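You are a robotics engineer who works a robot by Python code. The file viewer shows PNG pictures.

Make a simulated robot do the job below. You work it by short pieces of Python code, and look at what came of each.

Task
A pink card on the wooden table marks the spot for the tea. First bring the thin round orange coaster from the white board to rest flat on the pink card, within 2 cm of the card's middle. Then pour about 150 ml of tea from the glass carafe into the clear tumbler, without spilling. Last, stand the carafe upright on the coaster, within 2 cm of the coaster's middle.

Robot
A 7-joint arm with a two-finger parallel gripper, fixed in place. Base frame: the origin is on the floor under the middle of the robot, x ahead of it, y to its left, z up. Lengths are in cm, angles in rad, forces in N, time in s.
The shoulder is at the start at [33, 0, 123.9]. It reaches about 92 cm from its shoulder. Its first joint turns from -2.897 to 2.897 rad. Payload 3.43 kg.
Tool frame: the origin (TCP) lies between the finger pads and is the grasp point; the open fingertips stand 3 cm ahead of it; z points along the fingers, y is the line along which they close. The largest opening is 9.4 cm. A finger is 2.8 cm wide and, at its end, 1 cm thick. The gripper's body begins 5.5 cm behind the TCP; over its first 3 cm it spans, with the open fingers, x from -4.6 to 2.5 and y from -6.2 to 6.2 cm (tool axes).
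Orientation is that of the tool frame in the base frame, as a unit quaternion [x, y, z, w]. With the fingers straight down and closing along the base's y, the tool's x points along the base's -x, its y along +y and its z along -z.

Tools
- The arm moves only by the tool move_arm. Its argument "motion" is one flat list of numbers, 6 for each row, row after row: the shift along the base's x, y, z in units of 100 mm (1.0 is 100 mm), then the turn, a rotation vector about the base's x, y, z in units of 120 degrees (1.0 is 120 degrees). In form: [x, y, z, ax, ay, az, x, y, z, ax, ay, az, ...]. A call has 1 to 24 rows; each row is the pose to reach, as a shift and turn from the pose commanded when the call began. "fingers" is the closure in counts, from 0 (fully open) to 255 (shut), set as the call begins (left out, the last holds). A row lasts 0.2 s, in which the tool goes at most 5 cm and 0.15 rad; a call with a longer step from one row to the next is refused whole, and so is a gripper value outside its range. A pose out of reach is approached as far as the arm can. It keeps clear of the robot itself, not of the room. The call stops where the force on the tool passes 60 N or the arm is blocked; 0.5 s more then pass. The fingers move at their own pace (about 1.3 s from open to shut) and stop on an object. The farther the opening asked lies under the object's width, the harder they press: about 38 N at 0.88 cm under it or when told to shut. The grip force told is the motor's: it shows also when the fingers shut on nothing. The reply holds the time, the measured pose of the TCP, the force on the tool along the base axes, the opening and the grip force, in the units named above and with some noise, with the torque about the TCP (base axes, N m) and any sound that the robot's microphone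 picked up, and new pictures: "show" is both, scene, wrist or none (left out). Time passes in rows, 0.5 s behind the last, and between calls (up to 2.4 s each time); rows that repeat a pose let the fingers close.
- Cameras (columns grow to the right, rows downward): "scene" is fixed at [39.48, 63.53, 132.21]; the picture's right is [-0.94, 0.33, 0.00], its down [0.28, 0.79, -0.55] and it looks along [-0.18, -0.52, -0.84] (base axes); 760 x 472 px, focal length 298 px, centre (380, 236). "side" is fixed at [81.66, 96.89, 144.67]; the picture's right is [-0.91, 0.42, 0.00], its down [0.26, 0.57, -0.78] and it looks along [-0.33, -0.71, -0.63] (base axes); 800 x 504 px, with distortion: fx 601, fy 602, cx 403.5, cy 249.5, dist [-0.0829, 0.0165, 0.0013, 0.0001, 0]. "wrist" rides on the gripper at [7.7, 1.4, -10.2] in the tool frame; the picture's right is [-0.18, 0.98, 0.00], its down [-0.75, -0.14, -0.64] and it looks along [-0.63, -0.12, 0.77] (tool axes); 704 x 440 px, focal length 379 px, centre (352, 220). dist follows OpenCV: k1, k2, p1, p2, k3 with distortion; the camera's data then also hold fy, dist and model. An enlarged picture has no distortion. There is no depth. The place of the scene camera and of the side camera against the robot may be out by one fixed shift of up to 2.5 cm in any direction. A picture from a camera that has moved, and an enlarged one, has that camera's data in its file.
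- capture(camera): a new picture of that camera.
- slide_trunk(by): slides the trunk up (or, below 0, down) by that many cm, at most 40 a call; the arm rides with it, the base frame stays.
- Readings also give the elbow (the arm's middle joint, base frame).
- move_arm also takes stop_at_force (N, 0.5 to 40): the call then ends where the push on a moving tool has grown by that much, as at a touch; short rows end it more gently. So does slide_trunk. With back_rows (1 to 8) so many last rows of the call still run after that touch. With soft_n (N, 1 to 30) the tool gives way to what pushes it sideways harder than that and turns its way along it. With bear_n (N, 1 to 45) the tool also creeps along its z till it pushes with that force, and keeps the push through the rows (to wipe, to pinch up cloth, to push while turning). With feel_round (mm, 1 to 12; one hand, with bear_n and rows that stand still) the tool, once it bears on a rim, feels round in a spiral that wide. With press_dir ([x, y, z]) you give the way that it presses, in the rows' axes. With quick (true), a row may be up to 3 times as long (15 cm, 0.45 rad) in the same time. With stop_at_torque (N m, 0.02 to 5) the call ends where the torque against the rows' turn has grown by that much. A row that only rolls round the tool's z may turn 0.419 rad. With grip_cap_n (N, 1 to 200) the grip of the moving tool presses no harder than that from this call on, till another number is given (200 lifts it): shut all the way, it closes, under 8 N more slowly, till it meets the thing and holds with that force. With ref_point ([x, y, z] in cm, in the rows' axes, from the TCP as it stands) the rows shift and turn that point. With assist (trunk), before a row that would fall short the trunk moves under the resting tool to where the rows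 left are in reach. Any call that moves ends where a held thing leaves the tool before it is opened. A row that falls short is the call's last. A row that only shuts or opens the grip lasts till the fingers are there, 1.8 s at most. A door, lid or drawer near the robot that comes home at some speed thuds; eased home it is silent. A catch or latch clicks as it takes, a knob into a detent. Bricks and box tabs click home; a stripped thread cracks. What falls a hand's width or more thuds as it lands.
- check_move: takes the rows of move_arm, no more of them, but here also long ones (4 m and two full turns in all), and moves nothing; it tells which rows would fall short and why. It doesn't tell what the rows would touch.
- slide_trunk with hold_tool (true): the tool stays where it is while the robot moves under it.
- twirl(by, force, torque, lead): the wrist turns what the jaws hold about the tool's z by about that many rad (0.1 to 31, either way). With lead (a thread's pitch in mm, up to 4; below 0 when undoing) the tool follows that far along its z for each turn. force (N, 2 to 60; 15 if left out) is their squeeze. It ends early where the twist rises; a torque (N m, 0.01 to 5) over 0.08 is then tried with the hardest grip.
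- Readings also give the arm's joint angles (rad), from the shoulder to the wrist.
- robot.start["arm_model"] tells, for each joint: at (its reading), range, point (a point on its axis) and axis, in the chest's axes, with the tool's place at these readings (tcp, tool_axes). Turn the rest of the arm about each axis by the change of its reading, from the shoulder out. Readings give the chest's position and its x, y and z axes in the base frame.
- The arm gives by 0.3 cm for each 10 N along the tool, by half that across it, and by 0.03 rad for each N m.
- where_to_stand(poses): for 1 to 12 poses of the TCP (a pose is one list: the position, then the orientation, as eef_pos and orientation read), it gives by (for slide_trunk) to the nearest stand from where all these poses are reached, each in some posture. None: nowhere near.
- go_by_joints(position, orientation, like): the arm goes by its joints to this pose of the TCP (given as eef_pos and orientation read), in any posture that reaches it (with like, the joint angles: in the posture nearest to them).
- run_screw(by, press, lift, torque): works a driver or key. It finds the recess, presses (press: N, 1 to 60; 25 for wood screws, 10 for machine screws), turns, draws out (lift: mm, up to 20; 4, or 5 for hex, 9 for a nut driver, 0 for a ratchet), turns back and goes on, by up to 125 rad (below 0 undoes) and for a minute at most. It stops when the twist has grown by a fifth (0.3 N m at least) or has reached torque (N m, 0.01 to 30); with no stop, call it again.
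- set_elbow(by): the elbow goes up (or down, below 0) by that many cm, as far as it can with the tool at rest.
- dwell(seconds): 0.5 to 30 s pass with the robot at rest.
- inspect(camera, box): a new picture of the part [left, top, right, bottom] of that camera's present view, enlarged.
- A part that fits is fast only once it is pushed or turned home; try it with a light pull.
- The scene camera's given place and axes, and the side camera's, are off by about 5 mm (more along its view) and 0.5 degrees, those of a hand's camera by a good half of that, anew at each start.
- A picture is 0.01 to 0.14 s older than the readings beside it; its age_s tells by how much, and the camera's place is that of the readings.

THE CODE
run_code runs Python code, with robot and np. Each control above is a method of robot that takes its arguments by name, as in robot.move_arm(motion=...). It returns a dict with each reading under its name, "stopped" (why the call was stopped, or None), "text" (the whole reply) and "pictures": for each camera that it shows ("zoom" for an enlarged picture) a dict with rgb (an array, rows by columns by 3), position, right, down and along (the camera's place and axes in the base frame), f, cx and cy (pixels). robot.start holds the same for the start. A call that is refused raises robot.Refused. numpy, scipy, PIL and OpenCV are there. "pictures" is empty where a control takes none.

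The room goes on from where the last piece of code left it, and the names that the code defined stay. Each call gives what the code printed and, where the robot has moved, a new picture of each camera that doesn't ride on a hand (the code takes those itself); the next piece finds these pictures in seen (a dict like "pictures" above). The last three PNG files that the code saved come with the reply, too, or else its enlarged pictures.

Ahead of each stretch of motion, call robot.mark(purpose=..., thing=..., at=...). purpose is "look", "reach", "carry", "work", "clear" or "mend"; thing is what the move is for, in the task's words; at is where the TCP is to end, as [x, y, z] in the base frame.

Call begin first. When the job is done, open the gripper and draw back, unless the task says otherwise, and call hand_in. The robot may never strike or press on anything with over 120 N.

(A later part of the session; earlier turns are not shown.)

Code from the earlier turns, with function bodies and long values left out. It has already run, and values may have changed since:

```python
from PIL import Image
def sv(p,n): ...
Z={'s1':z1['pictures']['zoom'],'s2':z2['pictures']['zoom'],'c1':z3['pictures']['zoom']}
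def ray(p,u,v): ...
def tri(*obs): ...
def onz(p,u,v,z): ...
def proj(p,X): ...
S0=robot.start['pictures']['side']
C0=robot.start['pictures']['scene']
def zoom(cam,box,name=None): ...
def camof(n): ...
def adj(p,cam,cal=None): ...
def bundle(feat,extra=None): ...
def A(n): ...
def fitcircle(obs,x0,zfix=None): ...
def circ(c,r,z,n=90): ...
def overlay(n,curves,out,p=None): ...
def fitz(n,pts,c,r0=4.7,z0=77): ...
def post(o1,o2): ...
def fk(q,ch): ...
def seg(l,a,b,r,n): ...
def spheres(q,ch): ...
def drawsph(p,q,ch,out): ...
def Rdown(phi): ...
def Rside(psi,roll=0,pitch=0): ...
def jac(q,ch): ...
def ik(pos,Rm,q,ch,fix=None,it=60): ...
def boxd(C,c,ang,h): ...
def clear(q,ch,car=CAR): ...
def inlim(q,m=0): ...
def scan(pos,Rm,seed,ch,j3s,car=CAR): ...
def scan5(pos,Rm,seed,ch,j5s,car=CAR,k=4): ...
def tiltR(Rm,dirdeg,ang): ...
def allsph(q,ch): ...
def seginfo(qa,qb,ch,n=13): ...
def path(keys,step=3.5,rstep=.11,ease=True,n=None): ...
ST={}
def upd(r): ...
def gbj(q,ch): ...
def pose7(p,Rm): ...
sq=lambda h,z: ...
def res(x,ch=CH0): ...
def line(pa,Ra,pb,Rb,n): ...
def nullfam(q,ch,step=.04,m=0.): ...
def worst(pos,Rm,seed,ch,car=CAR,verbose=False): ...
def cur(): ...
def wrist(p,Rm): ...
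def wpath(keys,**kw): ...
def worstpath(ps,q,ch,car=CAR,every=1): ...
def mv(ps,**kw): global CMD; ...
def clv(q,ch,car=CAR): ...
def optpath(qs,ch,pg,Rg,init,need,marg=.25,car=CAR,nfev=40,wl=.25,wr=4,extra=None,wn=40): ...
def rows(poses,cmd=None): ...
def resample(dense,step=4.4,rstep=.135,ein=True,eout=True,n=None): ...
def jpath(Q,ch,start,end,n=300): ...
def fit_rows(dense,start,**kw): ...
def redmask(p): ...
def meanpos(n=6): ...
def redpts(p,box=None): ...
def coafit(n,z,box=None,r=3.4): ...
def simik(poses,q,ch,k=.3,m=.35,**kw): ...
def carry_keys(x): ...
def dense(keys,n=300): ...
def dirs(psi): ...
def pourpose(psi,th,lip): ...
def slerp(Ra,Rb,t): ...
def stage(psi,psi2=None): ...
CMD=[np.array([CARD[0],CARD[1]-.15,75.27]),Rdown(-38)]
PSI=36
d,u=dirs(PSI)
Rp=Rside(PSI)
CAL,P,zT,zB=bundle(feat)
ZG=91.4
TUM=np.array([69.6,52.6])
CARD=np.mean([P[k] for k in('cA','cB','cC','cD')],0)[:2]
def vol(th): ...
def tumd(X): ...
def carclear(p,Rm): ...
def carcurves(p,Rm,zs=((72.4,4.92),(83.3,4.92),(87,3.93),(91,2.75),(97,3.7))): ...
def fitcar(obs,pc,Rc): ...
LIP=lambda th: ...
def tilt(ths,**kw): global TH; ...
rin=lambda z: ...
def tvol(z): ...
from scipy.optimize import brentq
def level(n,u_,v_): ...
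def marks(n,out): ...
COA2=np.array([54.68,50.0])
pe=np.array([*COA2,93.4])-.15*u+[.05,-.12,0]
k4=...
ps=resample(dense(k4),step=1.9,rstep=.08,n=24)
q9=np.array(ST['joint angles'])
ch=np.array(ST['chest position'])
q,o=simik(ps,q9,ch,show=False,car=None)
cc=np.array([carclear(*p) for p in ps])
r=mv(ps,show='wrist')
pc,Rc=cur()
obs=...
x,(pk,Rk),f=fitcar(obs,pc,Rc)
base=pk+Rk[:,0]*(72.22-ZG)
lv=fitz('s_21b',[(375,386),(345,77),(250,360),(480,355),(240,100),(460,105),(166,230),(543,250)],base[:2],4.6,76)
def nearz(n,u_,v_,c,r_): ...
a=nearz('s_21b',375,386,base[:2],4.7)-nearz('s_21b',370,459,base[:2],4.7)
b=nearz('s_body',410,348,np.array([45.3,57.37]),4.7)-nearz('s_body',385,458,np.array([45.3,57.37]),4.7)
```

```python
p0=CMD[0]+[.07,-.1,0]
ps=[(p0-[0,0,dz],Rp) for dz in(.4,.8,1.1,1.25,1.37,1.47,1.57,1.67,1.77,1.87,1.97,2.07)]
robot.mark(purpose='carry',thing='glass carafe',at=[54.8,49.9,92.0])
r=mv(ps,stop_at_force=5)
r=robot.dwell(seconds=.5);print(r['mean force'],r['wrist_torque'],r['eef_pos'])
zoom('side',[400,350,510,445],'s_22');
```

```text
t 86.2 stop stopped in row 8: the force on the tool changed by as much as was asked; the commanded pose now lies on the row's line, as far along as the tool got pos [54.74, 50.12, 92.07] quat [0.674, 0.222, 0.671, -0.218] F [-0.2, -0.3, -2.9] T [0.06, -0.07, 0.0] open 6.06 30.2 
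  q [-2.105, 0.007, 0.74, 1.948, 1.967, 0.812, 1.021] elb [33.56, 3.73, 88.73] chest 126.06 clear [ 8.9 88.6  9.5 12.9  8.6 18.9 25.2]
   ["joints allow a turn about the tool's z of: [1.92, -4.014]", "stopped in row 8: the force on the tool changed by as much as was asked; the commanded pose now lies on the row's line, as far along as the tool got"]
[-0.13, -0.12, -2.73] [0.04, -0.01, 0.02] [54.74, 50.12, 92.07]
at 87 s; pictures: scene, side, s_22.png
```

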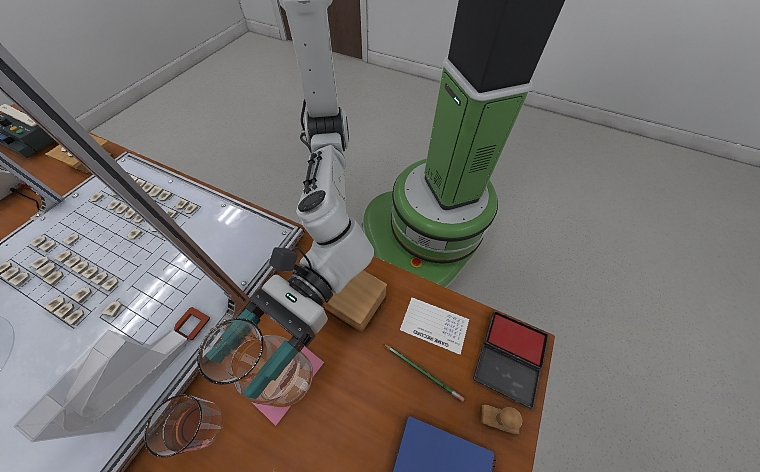

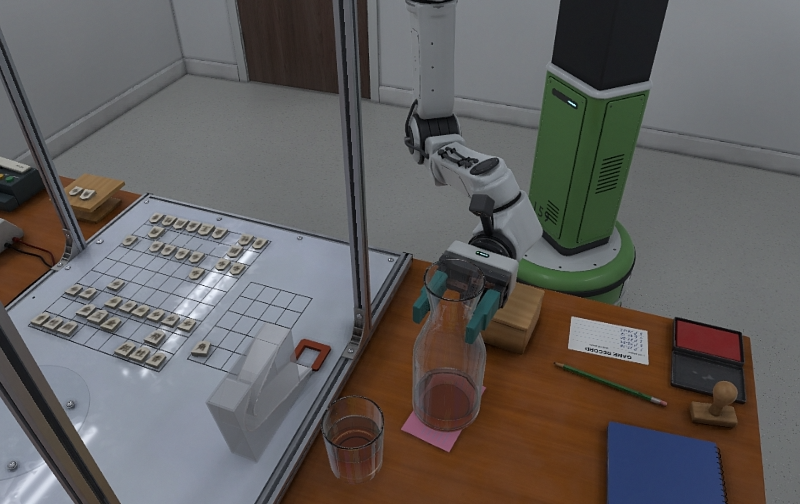

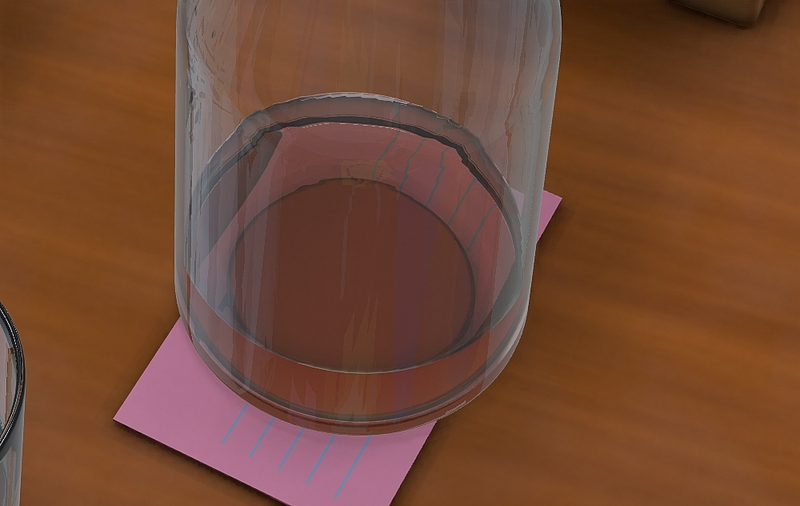

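```python
CMD=[ps[7][0].copy(),Rp]
pe=CMD[0]-12*d+[0,0,1.0]
back=[(CMD[0]+(pe-CMD[0])*f,Rp) for f in(.06,.2,.42,.66,.86,.97,1)]
q,o=simik(back,np.array(ST['joint angles']),np.array(ST['chest position']),show=False,car=COA2);print(q.round(2),o[:,10].max().round(2),o[:,11:].min(0).round(1))
assert o[:,11].min()>6
robot.mark(purpose='clear',thing='glass carafe',at=pe.round(1).tolist())
r=mv([(CMD[0]-[0,0,.03],Rp)],fingers=0)
if r['opening']>9:
    r=mv(back,show='wrist');Z['w23']=r['pictures']['wrist'];sv(Z['w23'],'w23.png')
zoom('side',[300,240,560,500],'s_23');zoom('scene',[120,290,380,472],'c_23');
```

```text
[-2.27 -0.21  0.5   2.16  1.84  1.22  1.14] 0.0 [ 9.   0.7  8.5 13.1  8.4 19.1 24.2]
t 87.9 stop None pos [54.77, 50.14, 92.11] quat [0.673, 0.222, 0.671, -0.219] F [0.4, 0.1, 0.9] T [-0.06, -0.02, -0.01] open 9.36 0.1 
  q [-2.103, 0.009, 0.74, 1.948, 1.967, 0.81, 1.018] elb [33.52, 3.89, 88.91] chest 126.07 clear [ 8.9 88.6  9.6 12.9  8.6 18.9 25.2]
   ["joints allow a turn about the tool's z of: [1.92, -4.014]"]
t 89.8 stop None pos [45.02, 42.88, 93.18] quat [0.673, 0.22, 0.671, -0.218] F [-0.2, -0.3, -0.2] T [-0.01, -0.03, -0.02] open 9.36 0.0 
  q [-2.21, -0.202, 0.464, 2.178, 1.852, 1.201, 1.108] elb [36.78, -2.39, 89.28] chest 126.07 clear [ 9.7 88.6  9.7 20.2  8.5 21.2 24.1]
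   ["joints allow a turn about the tool's z of: [1.92, -4.014]"]
at 90 s; pictures: scene, side, w23.png, s_23.png, c_23.png
```

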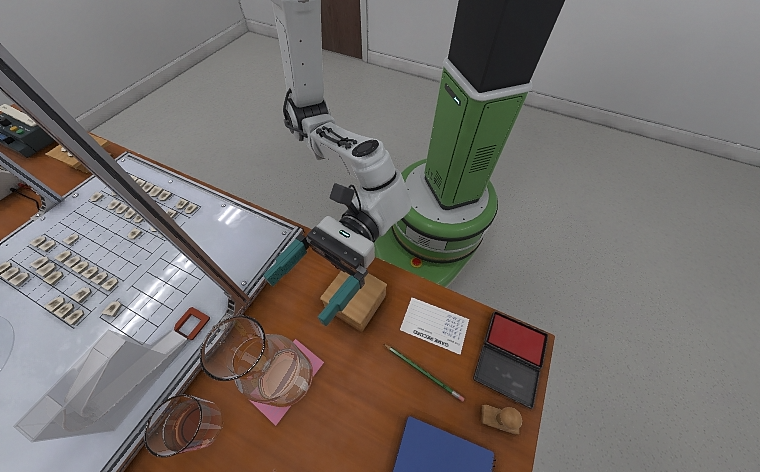

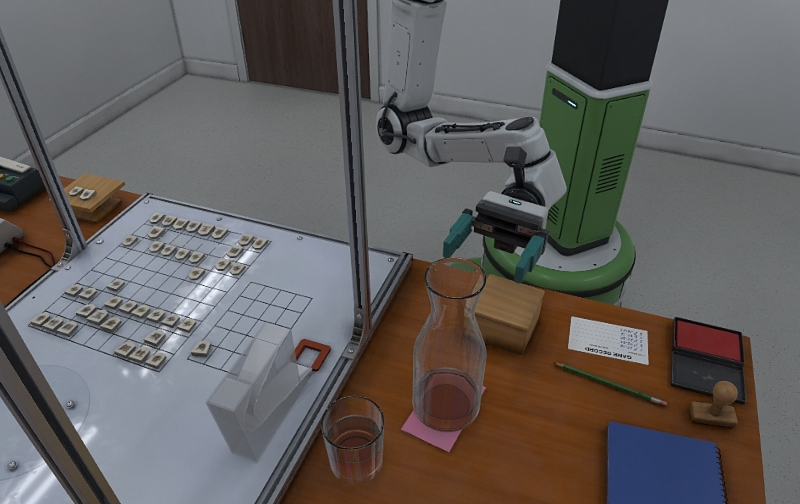

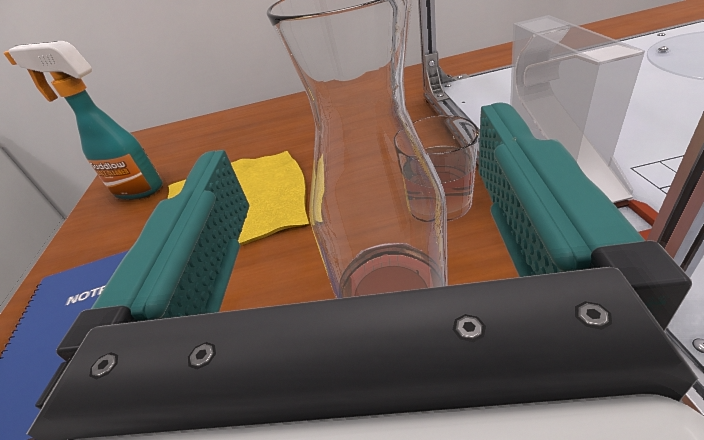

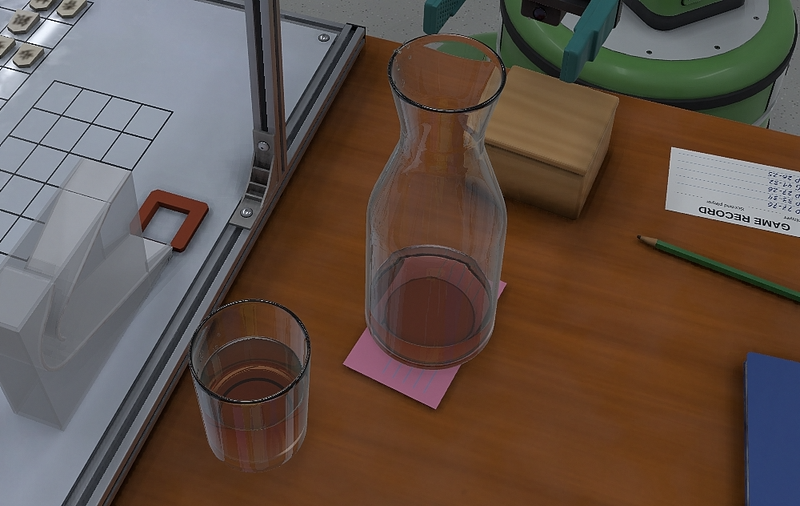

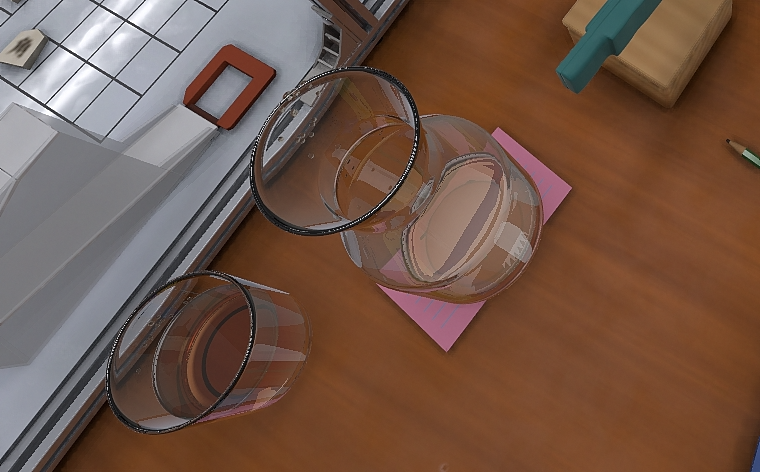

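```python
print('rim',fitcircle([('s_23',[(388,70),(440,34),(507,75),(455,112)]),('c_23',[(250,180),(355,66),(421,130),(310,236)])],[54,50,97,3.7]))
print('base',fitcircle([('s_23',[(366,320),(430,369),(480,351),(390,356)])],[54,50,72.8,4.8],zfix=72.85))
print('card',[onz(A('s_23'),*q_,zT).round(2) for q_ in((343,364),(436,408),(507,283))],P['cD'].round(2),P['cC'].round(2),P['cB'].round(2))
for cam,p0_ in(('side',S0),('scene',C0)):
    a=np.asarray(robot.capture(camera=cam)['pictures'][cam]['rgb']).astype(float);b=np.asarray(p0_['rgb']).astype(float)
    Image.fromarray(np.clip(np.abs(a-b).mean(2)*5,0,255).astype('uint8')).save('d_'+cam+'.png')
zoom('side',[330,410,520,504],'s_spot');print(onz(A('c_23'),443,467,zT),proj(A('s_spot'),onz(A('c_23'),443,467,zT)))
```

```text
rim (array([54.33, 49.85, 97.37,  3.7 ]), np.float64(0.068))
base (array([54.44, 49.79, 73.  ,  4.85]), np.float64(0.002))
card [array([62.05, 50.66, 72.22]), array([57.56, 56.74, 72.22]), array([47.29, 49.36, 72.22])] [62.07 50.65 72.23] [57.61 56.8  72.23] [47.34 49.38 72.23]
[58.72934564 62.85574634 72.2173599 ] [[559.96617422 409.43455472]]
at 90 s; pictures: d_side.png, d_scene.png, s_spot.png
```

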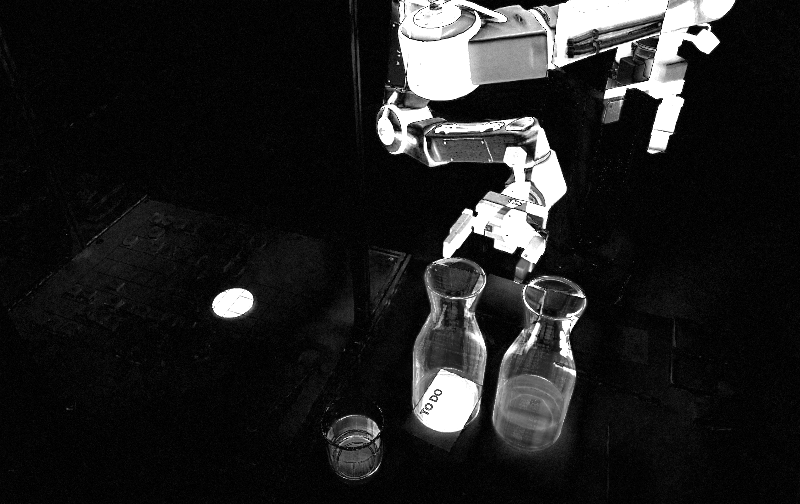

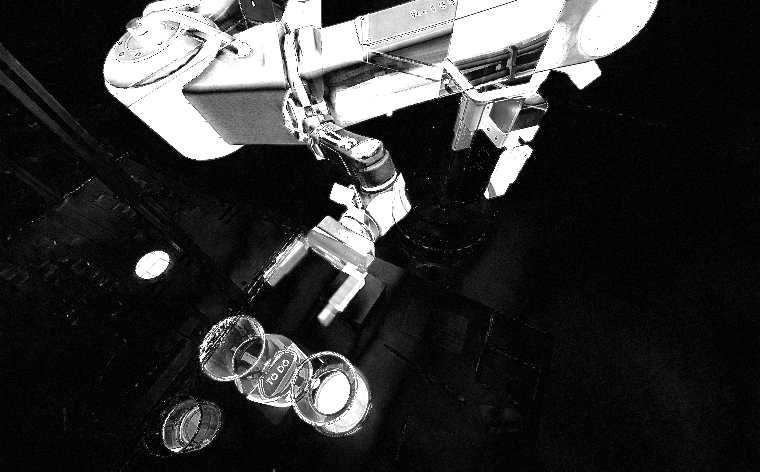

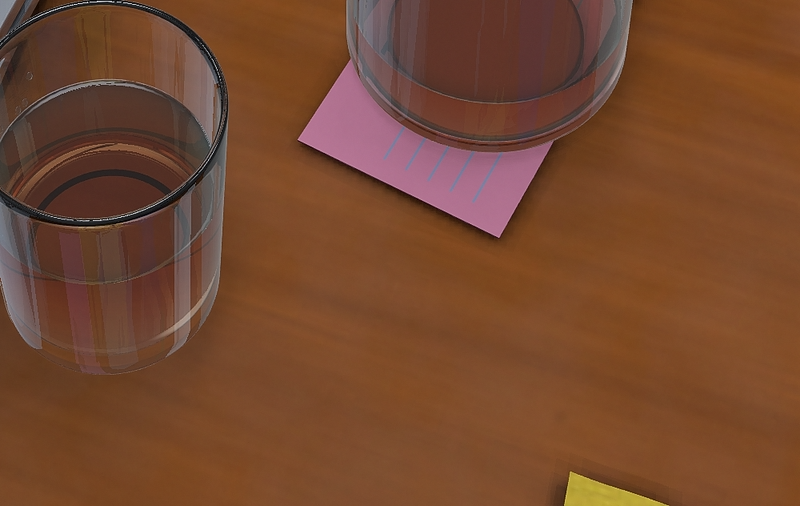

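Request:
hand_in()

```text
Handed in.
```

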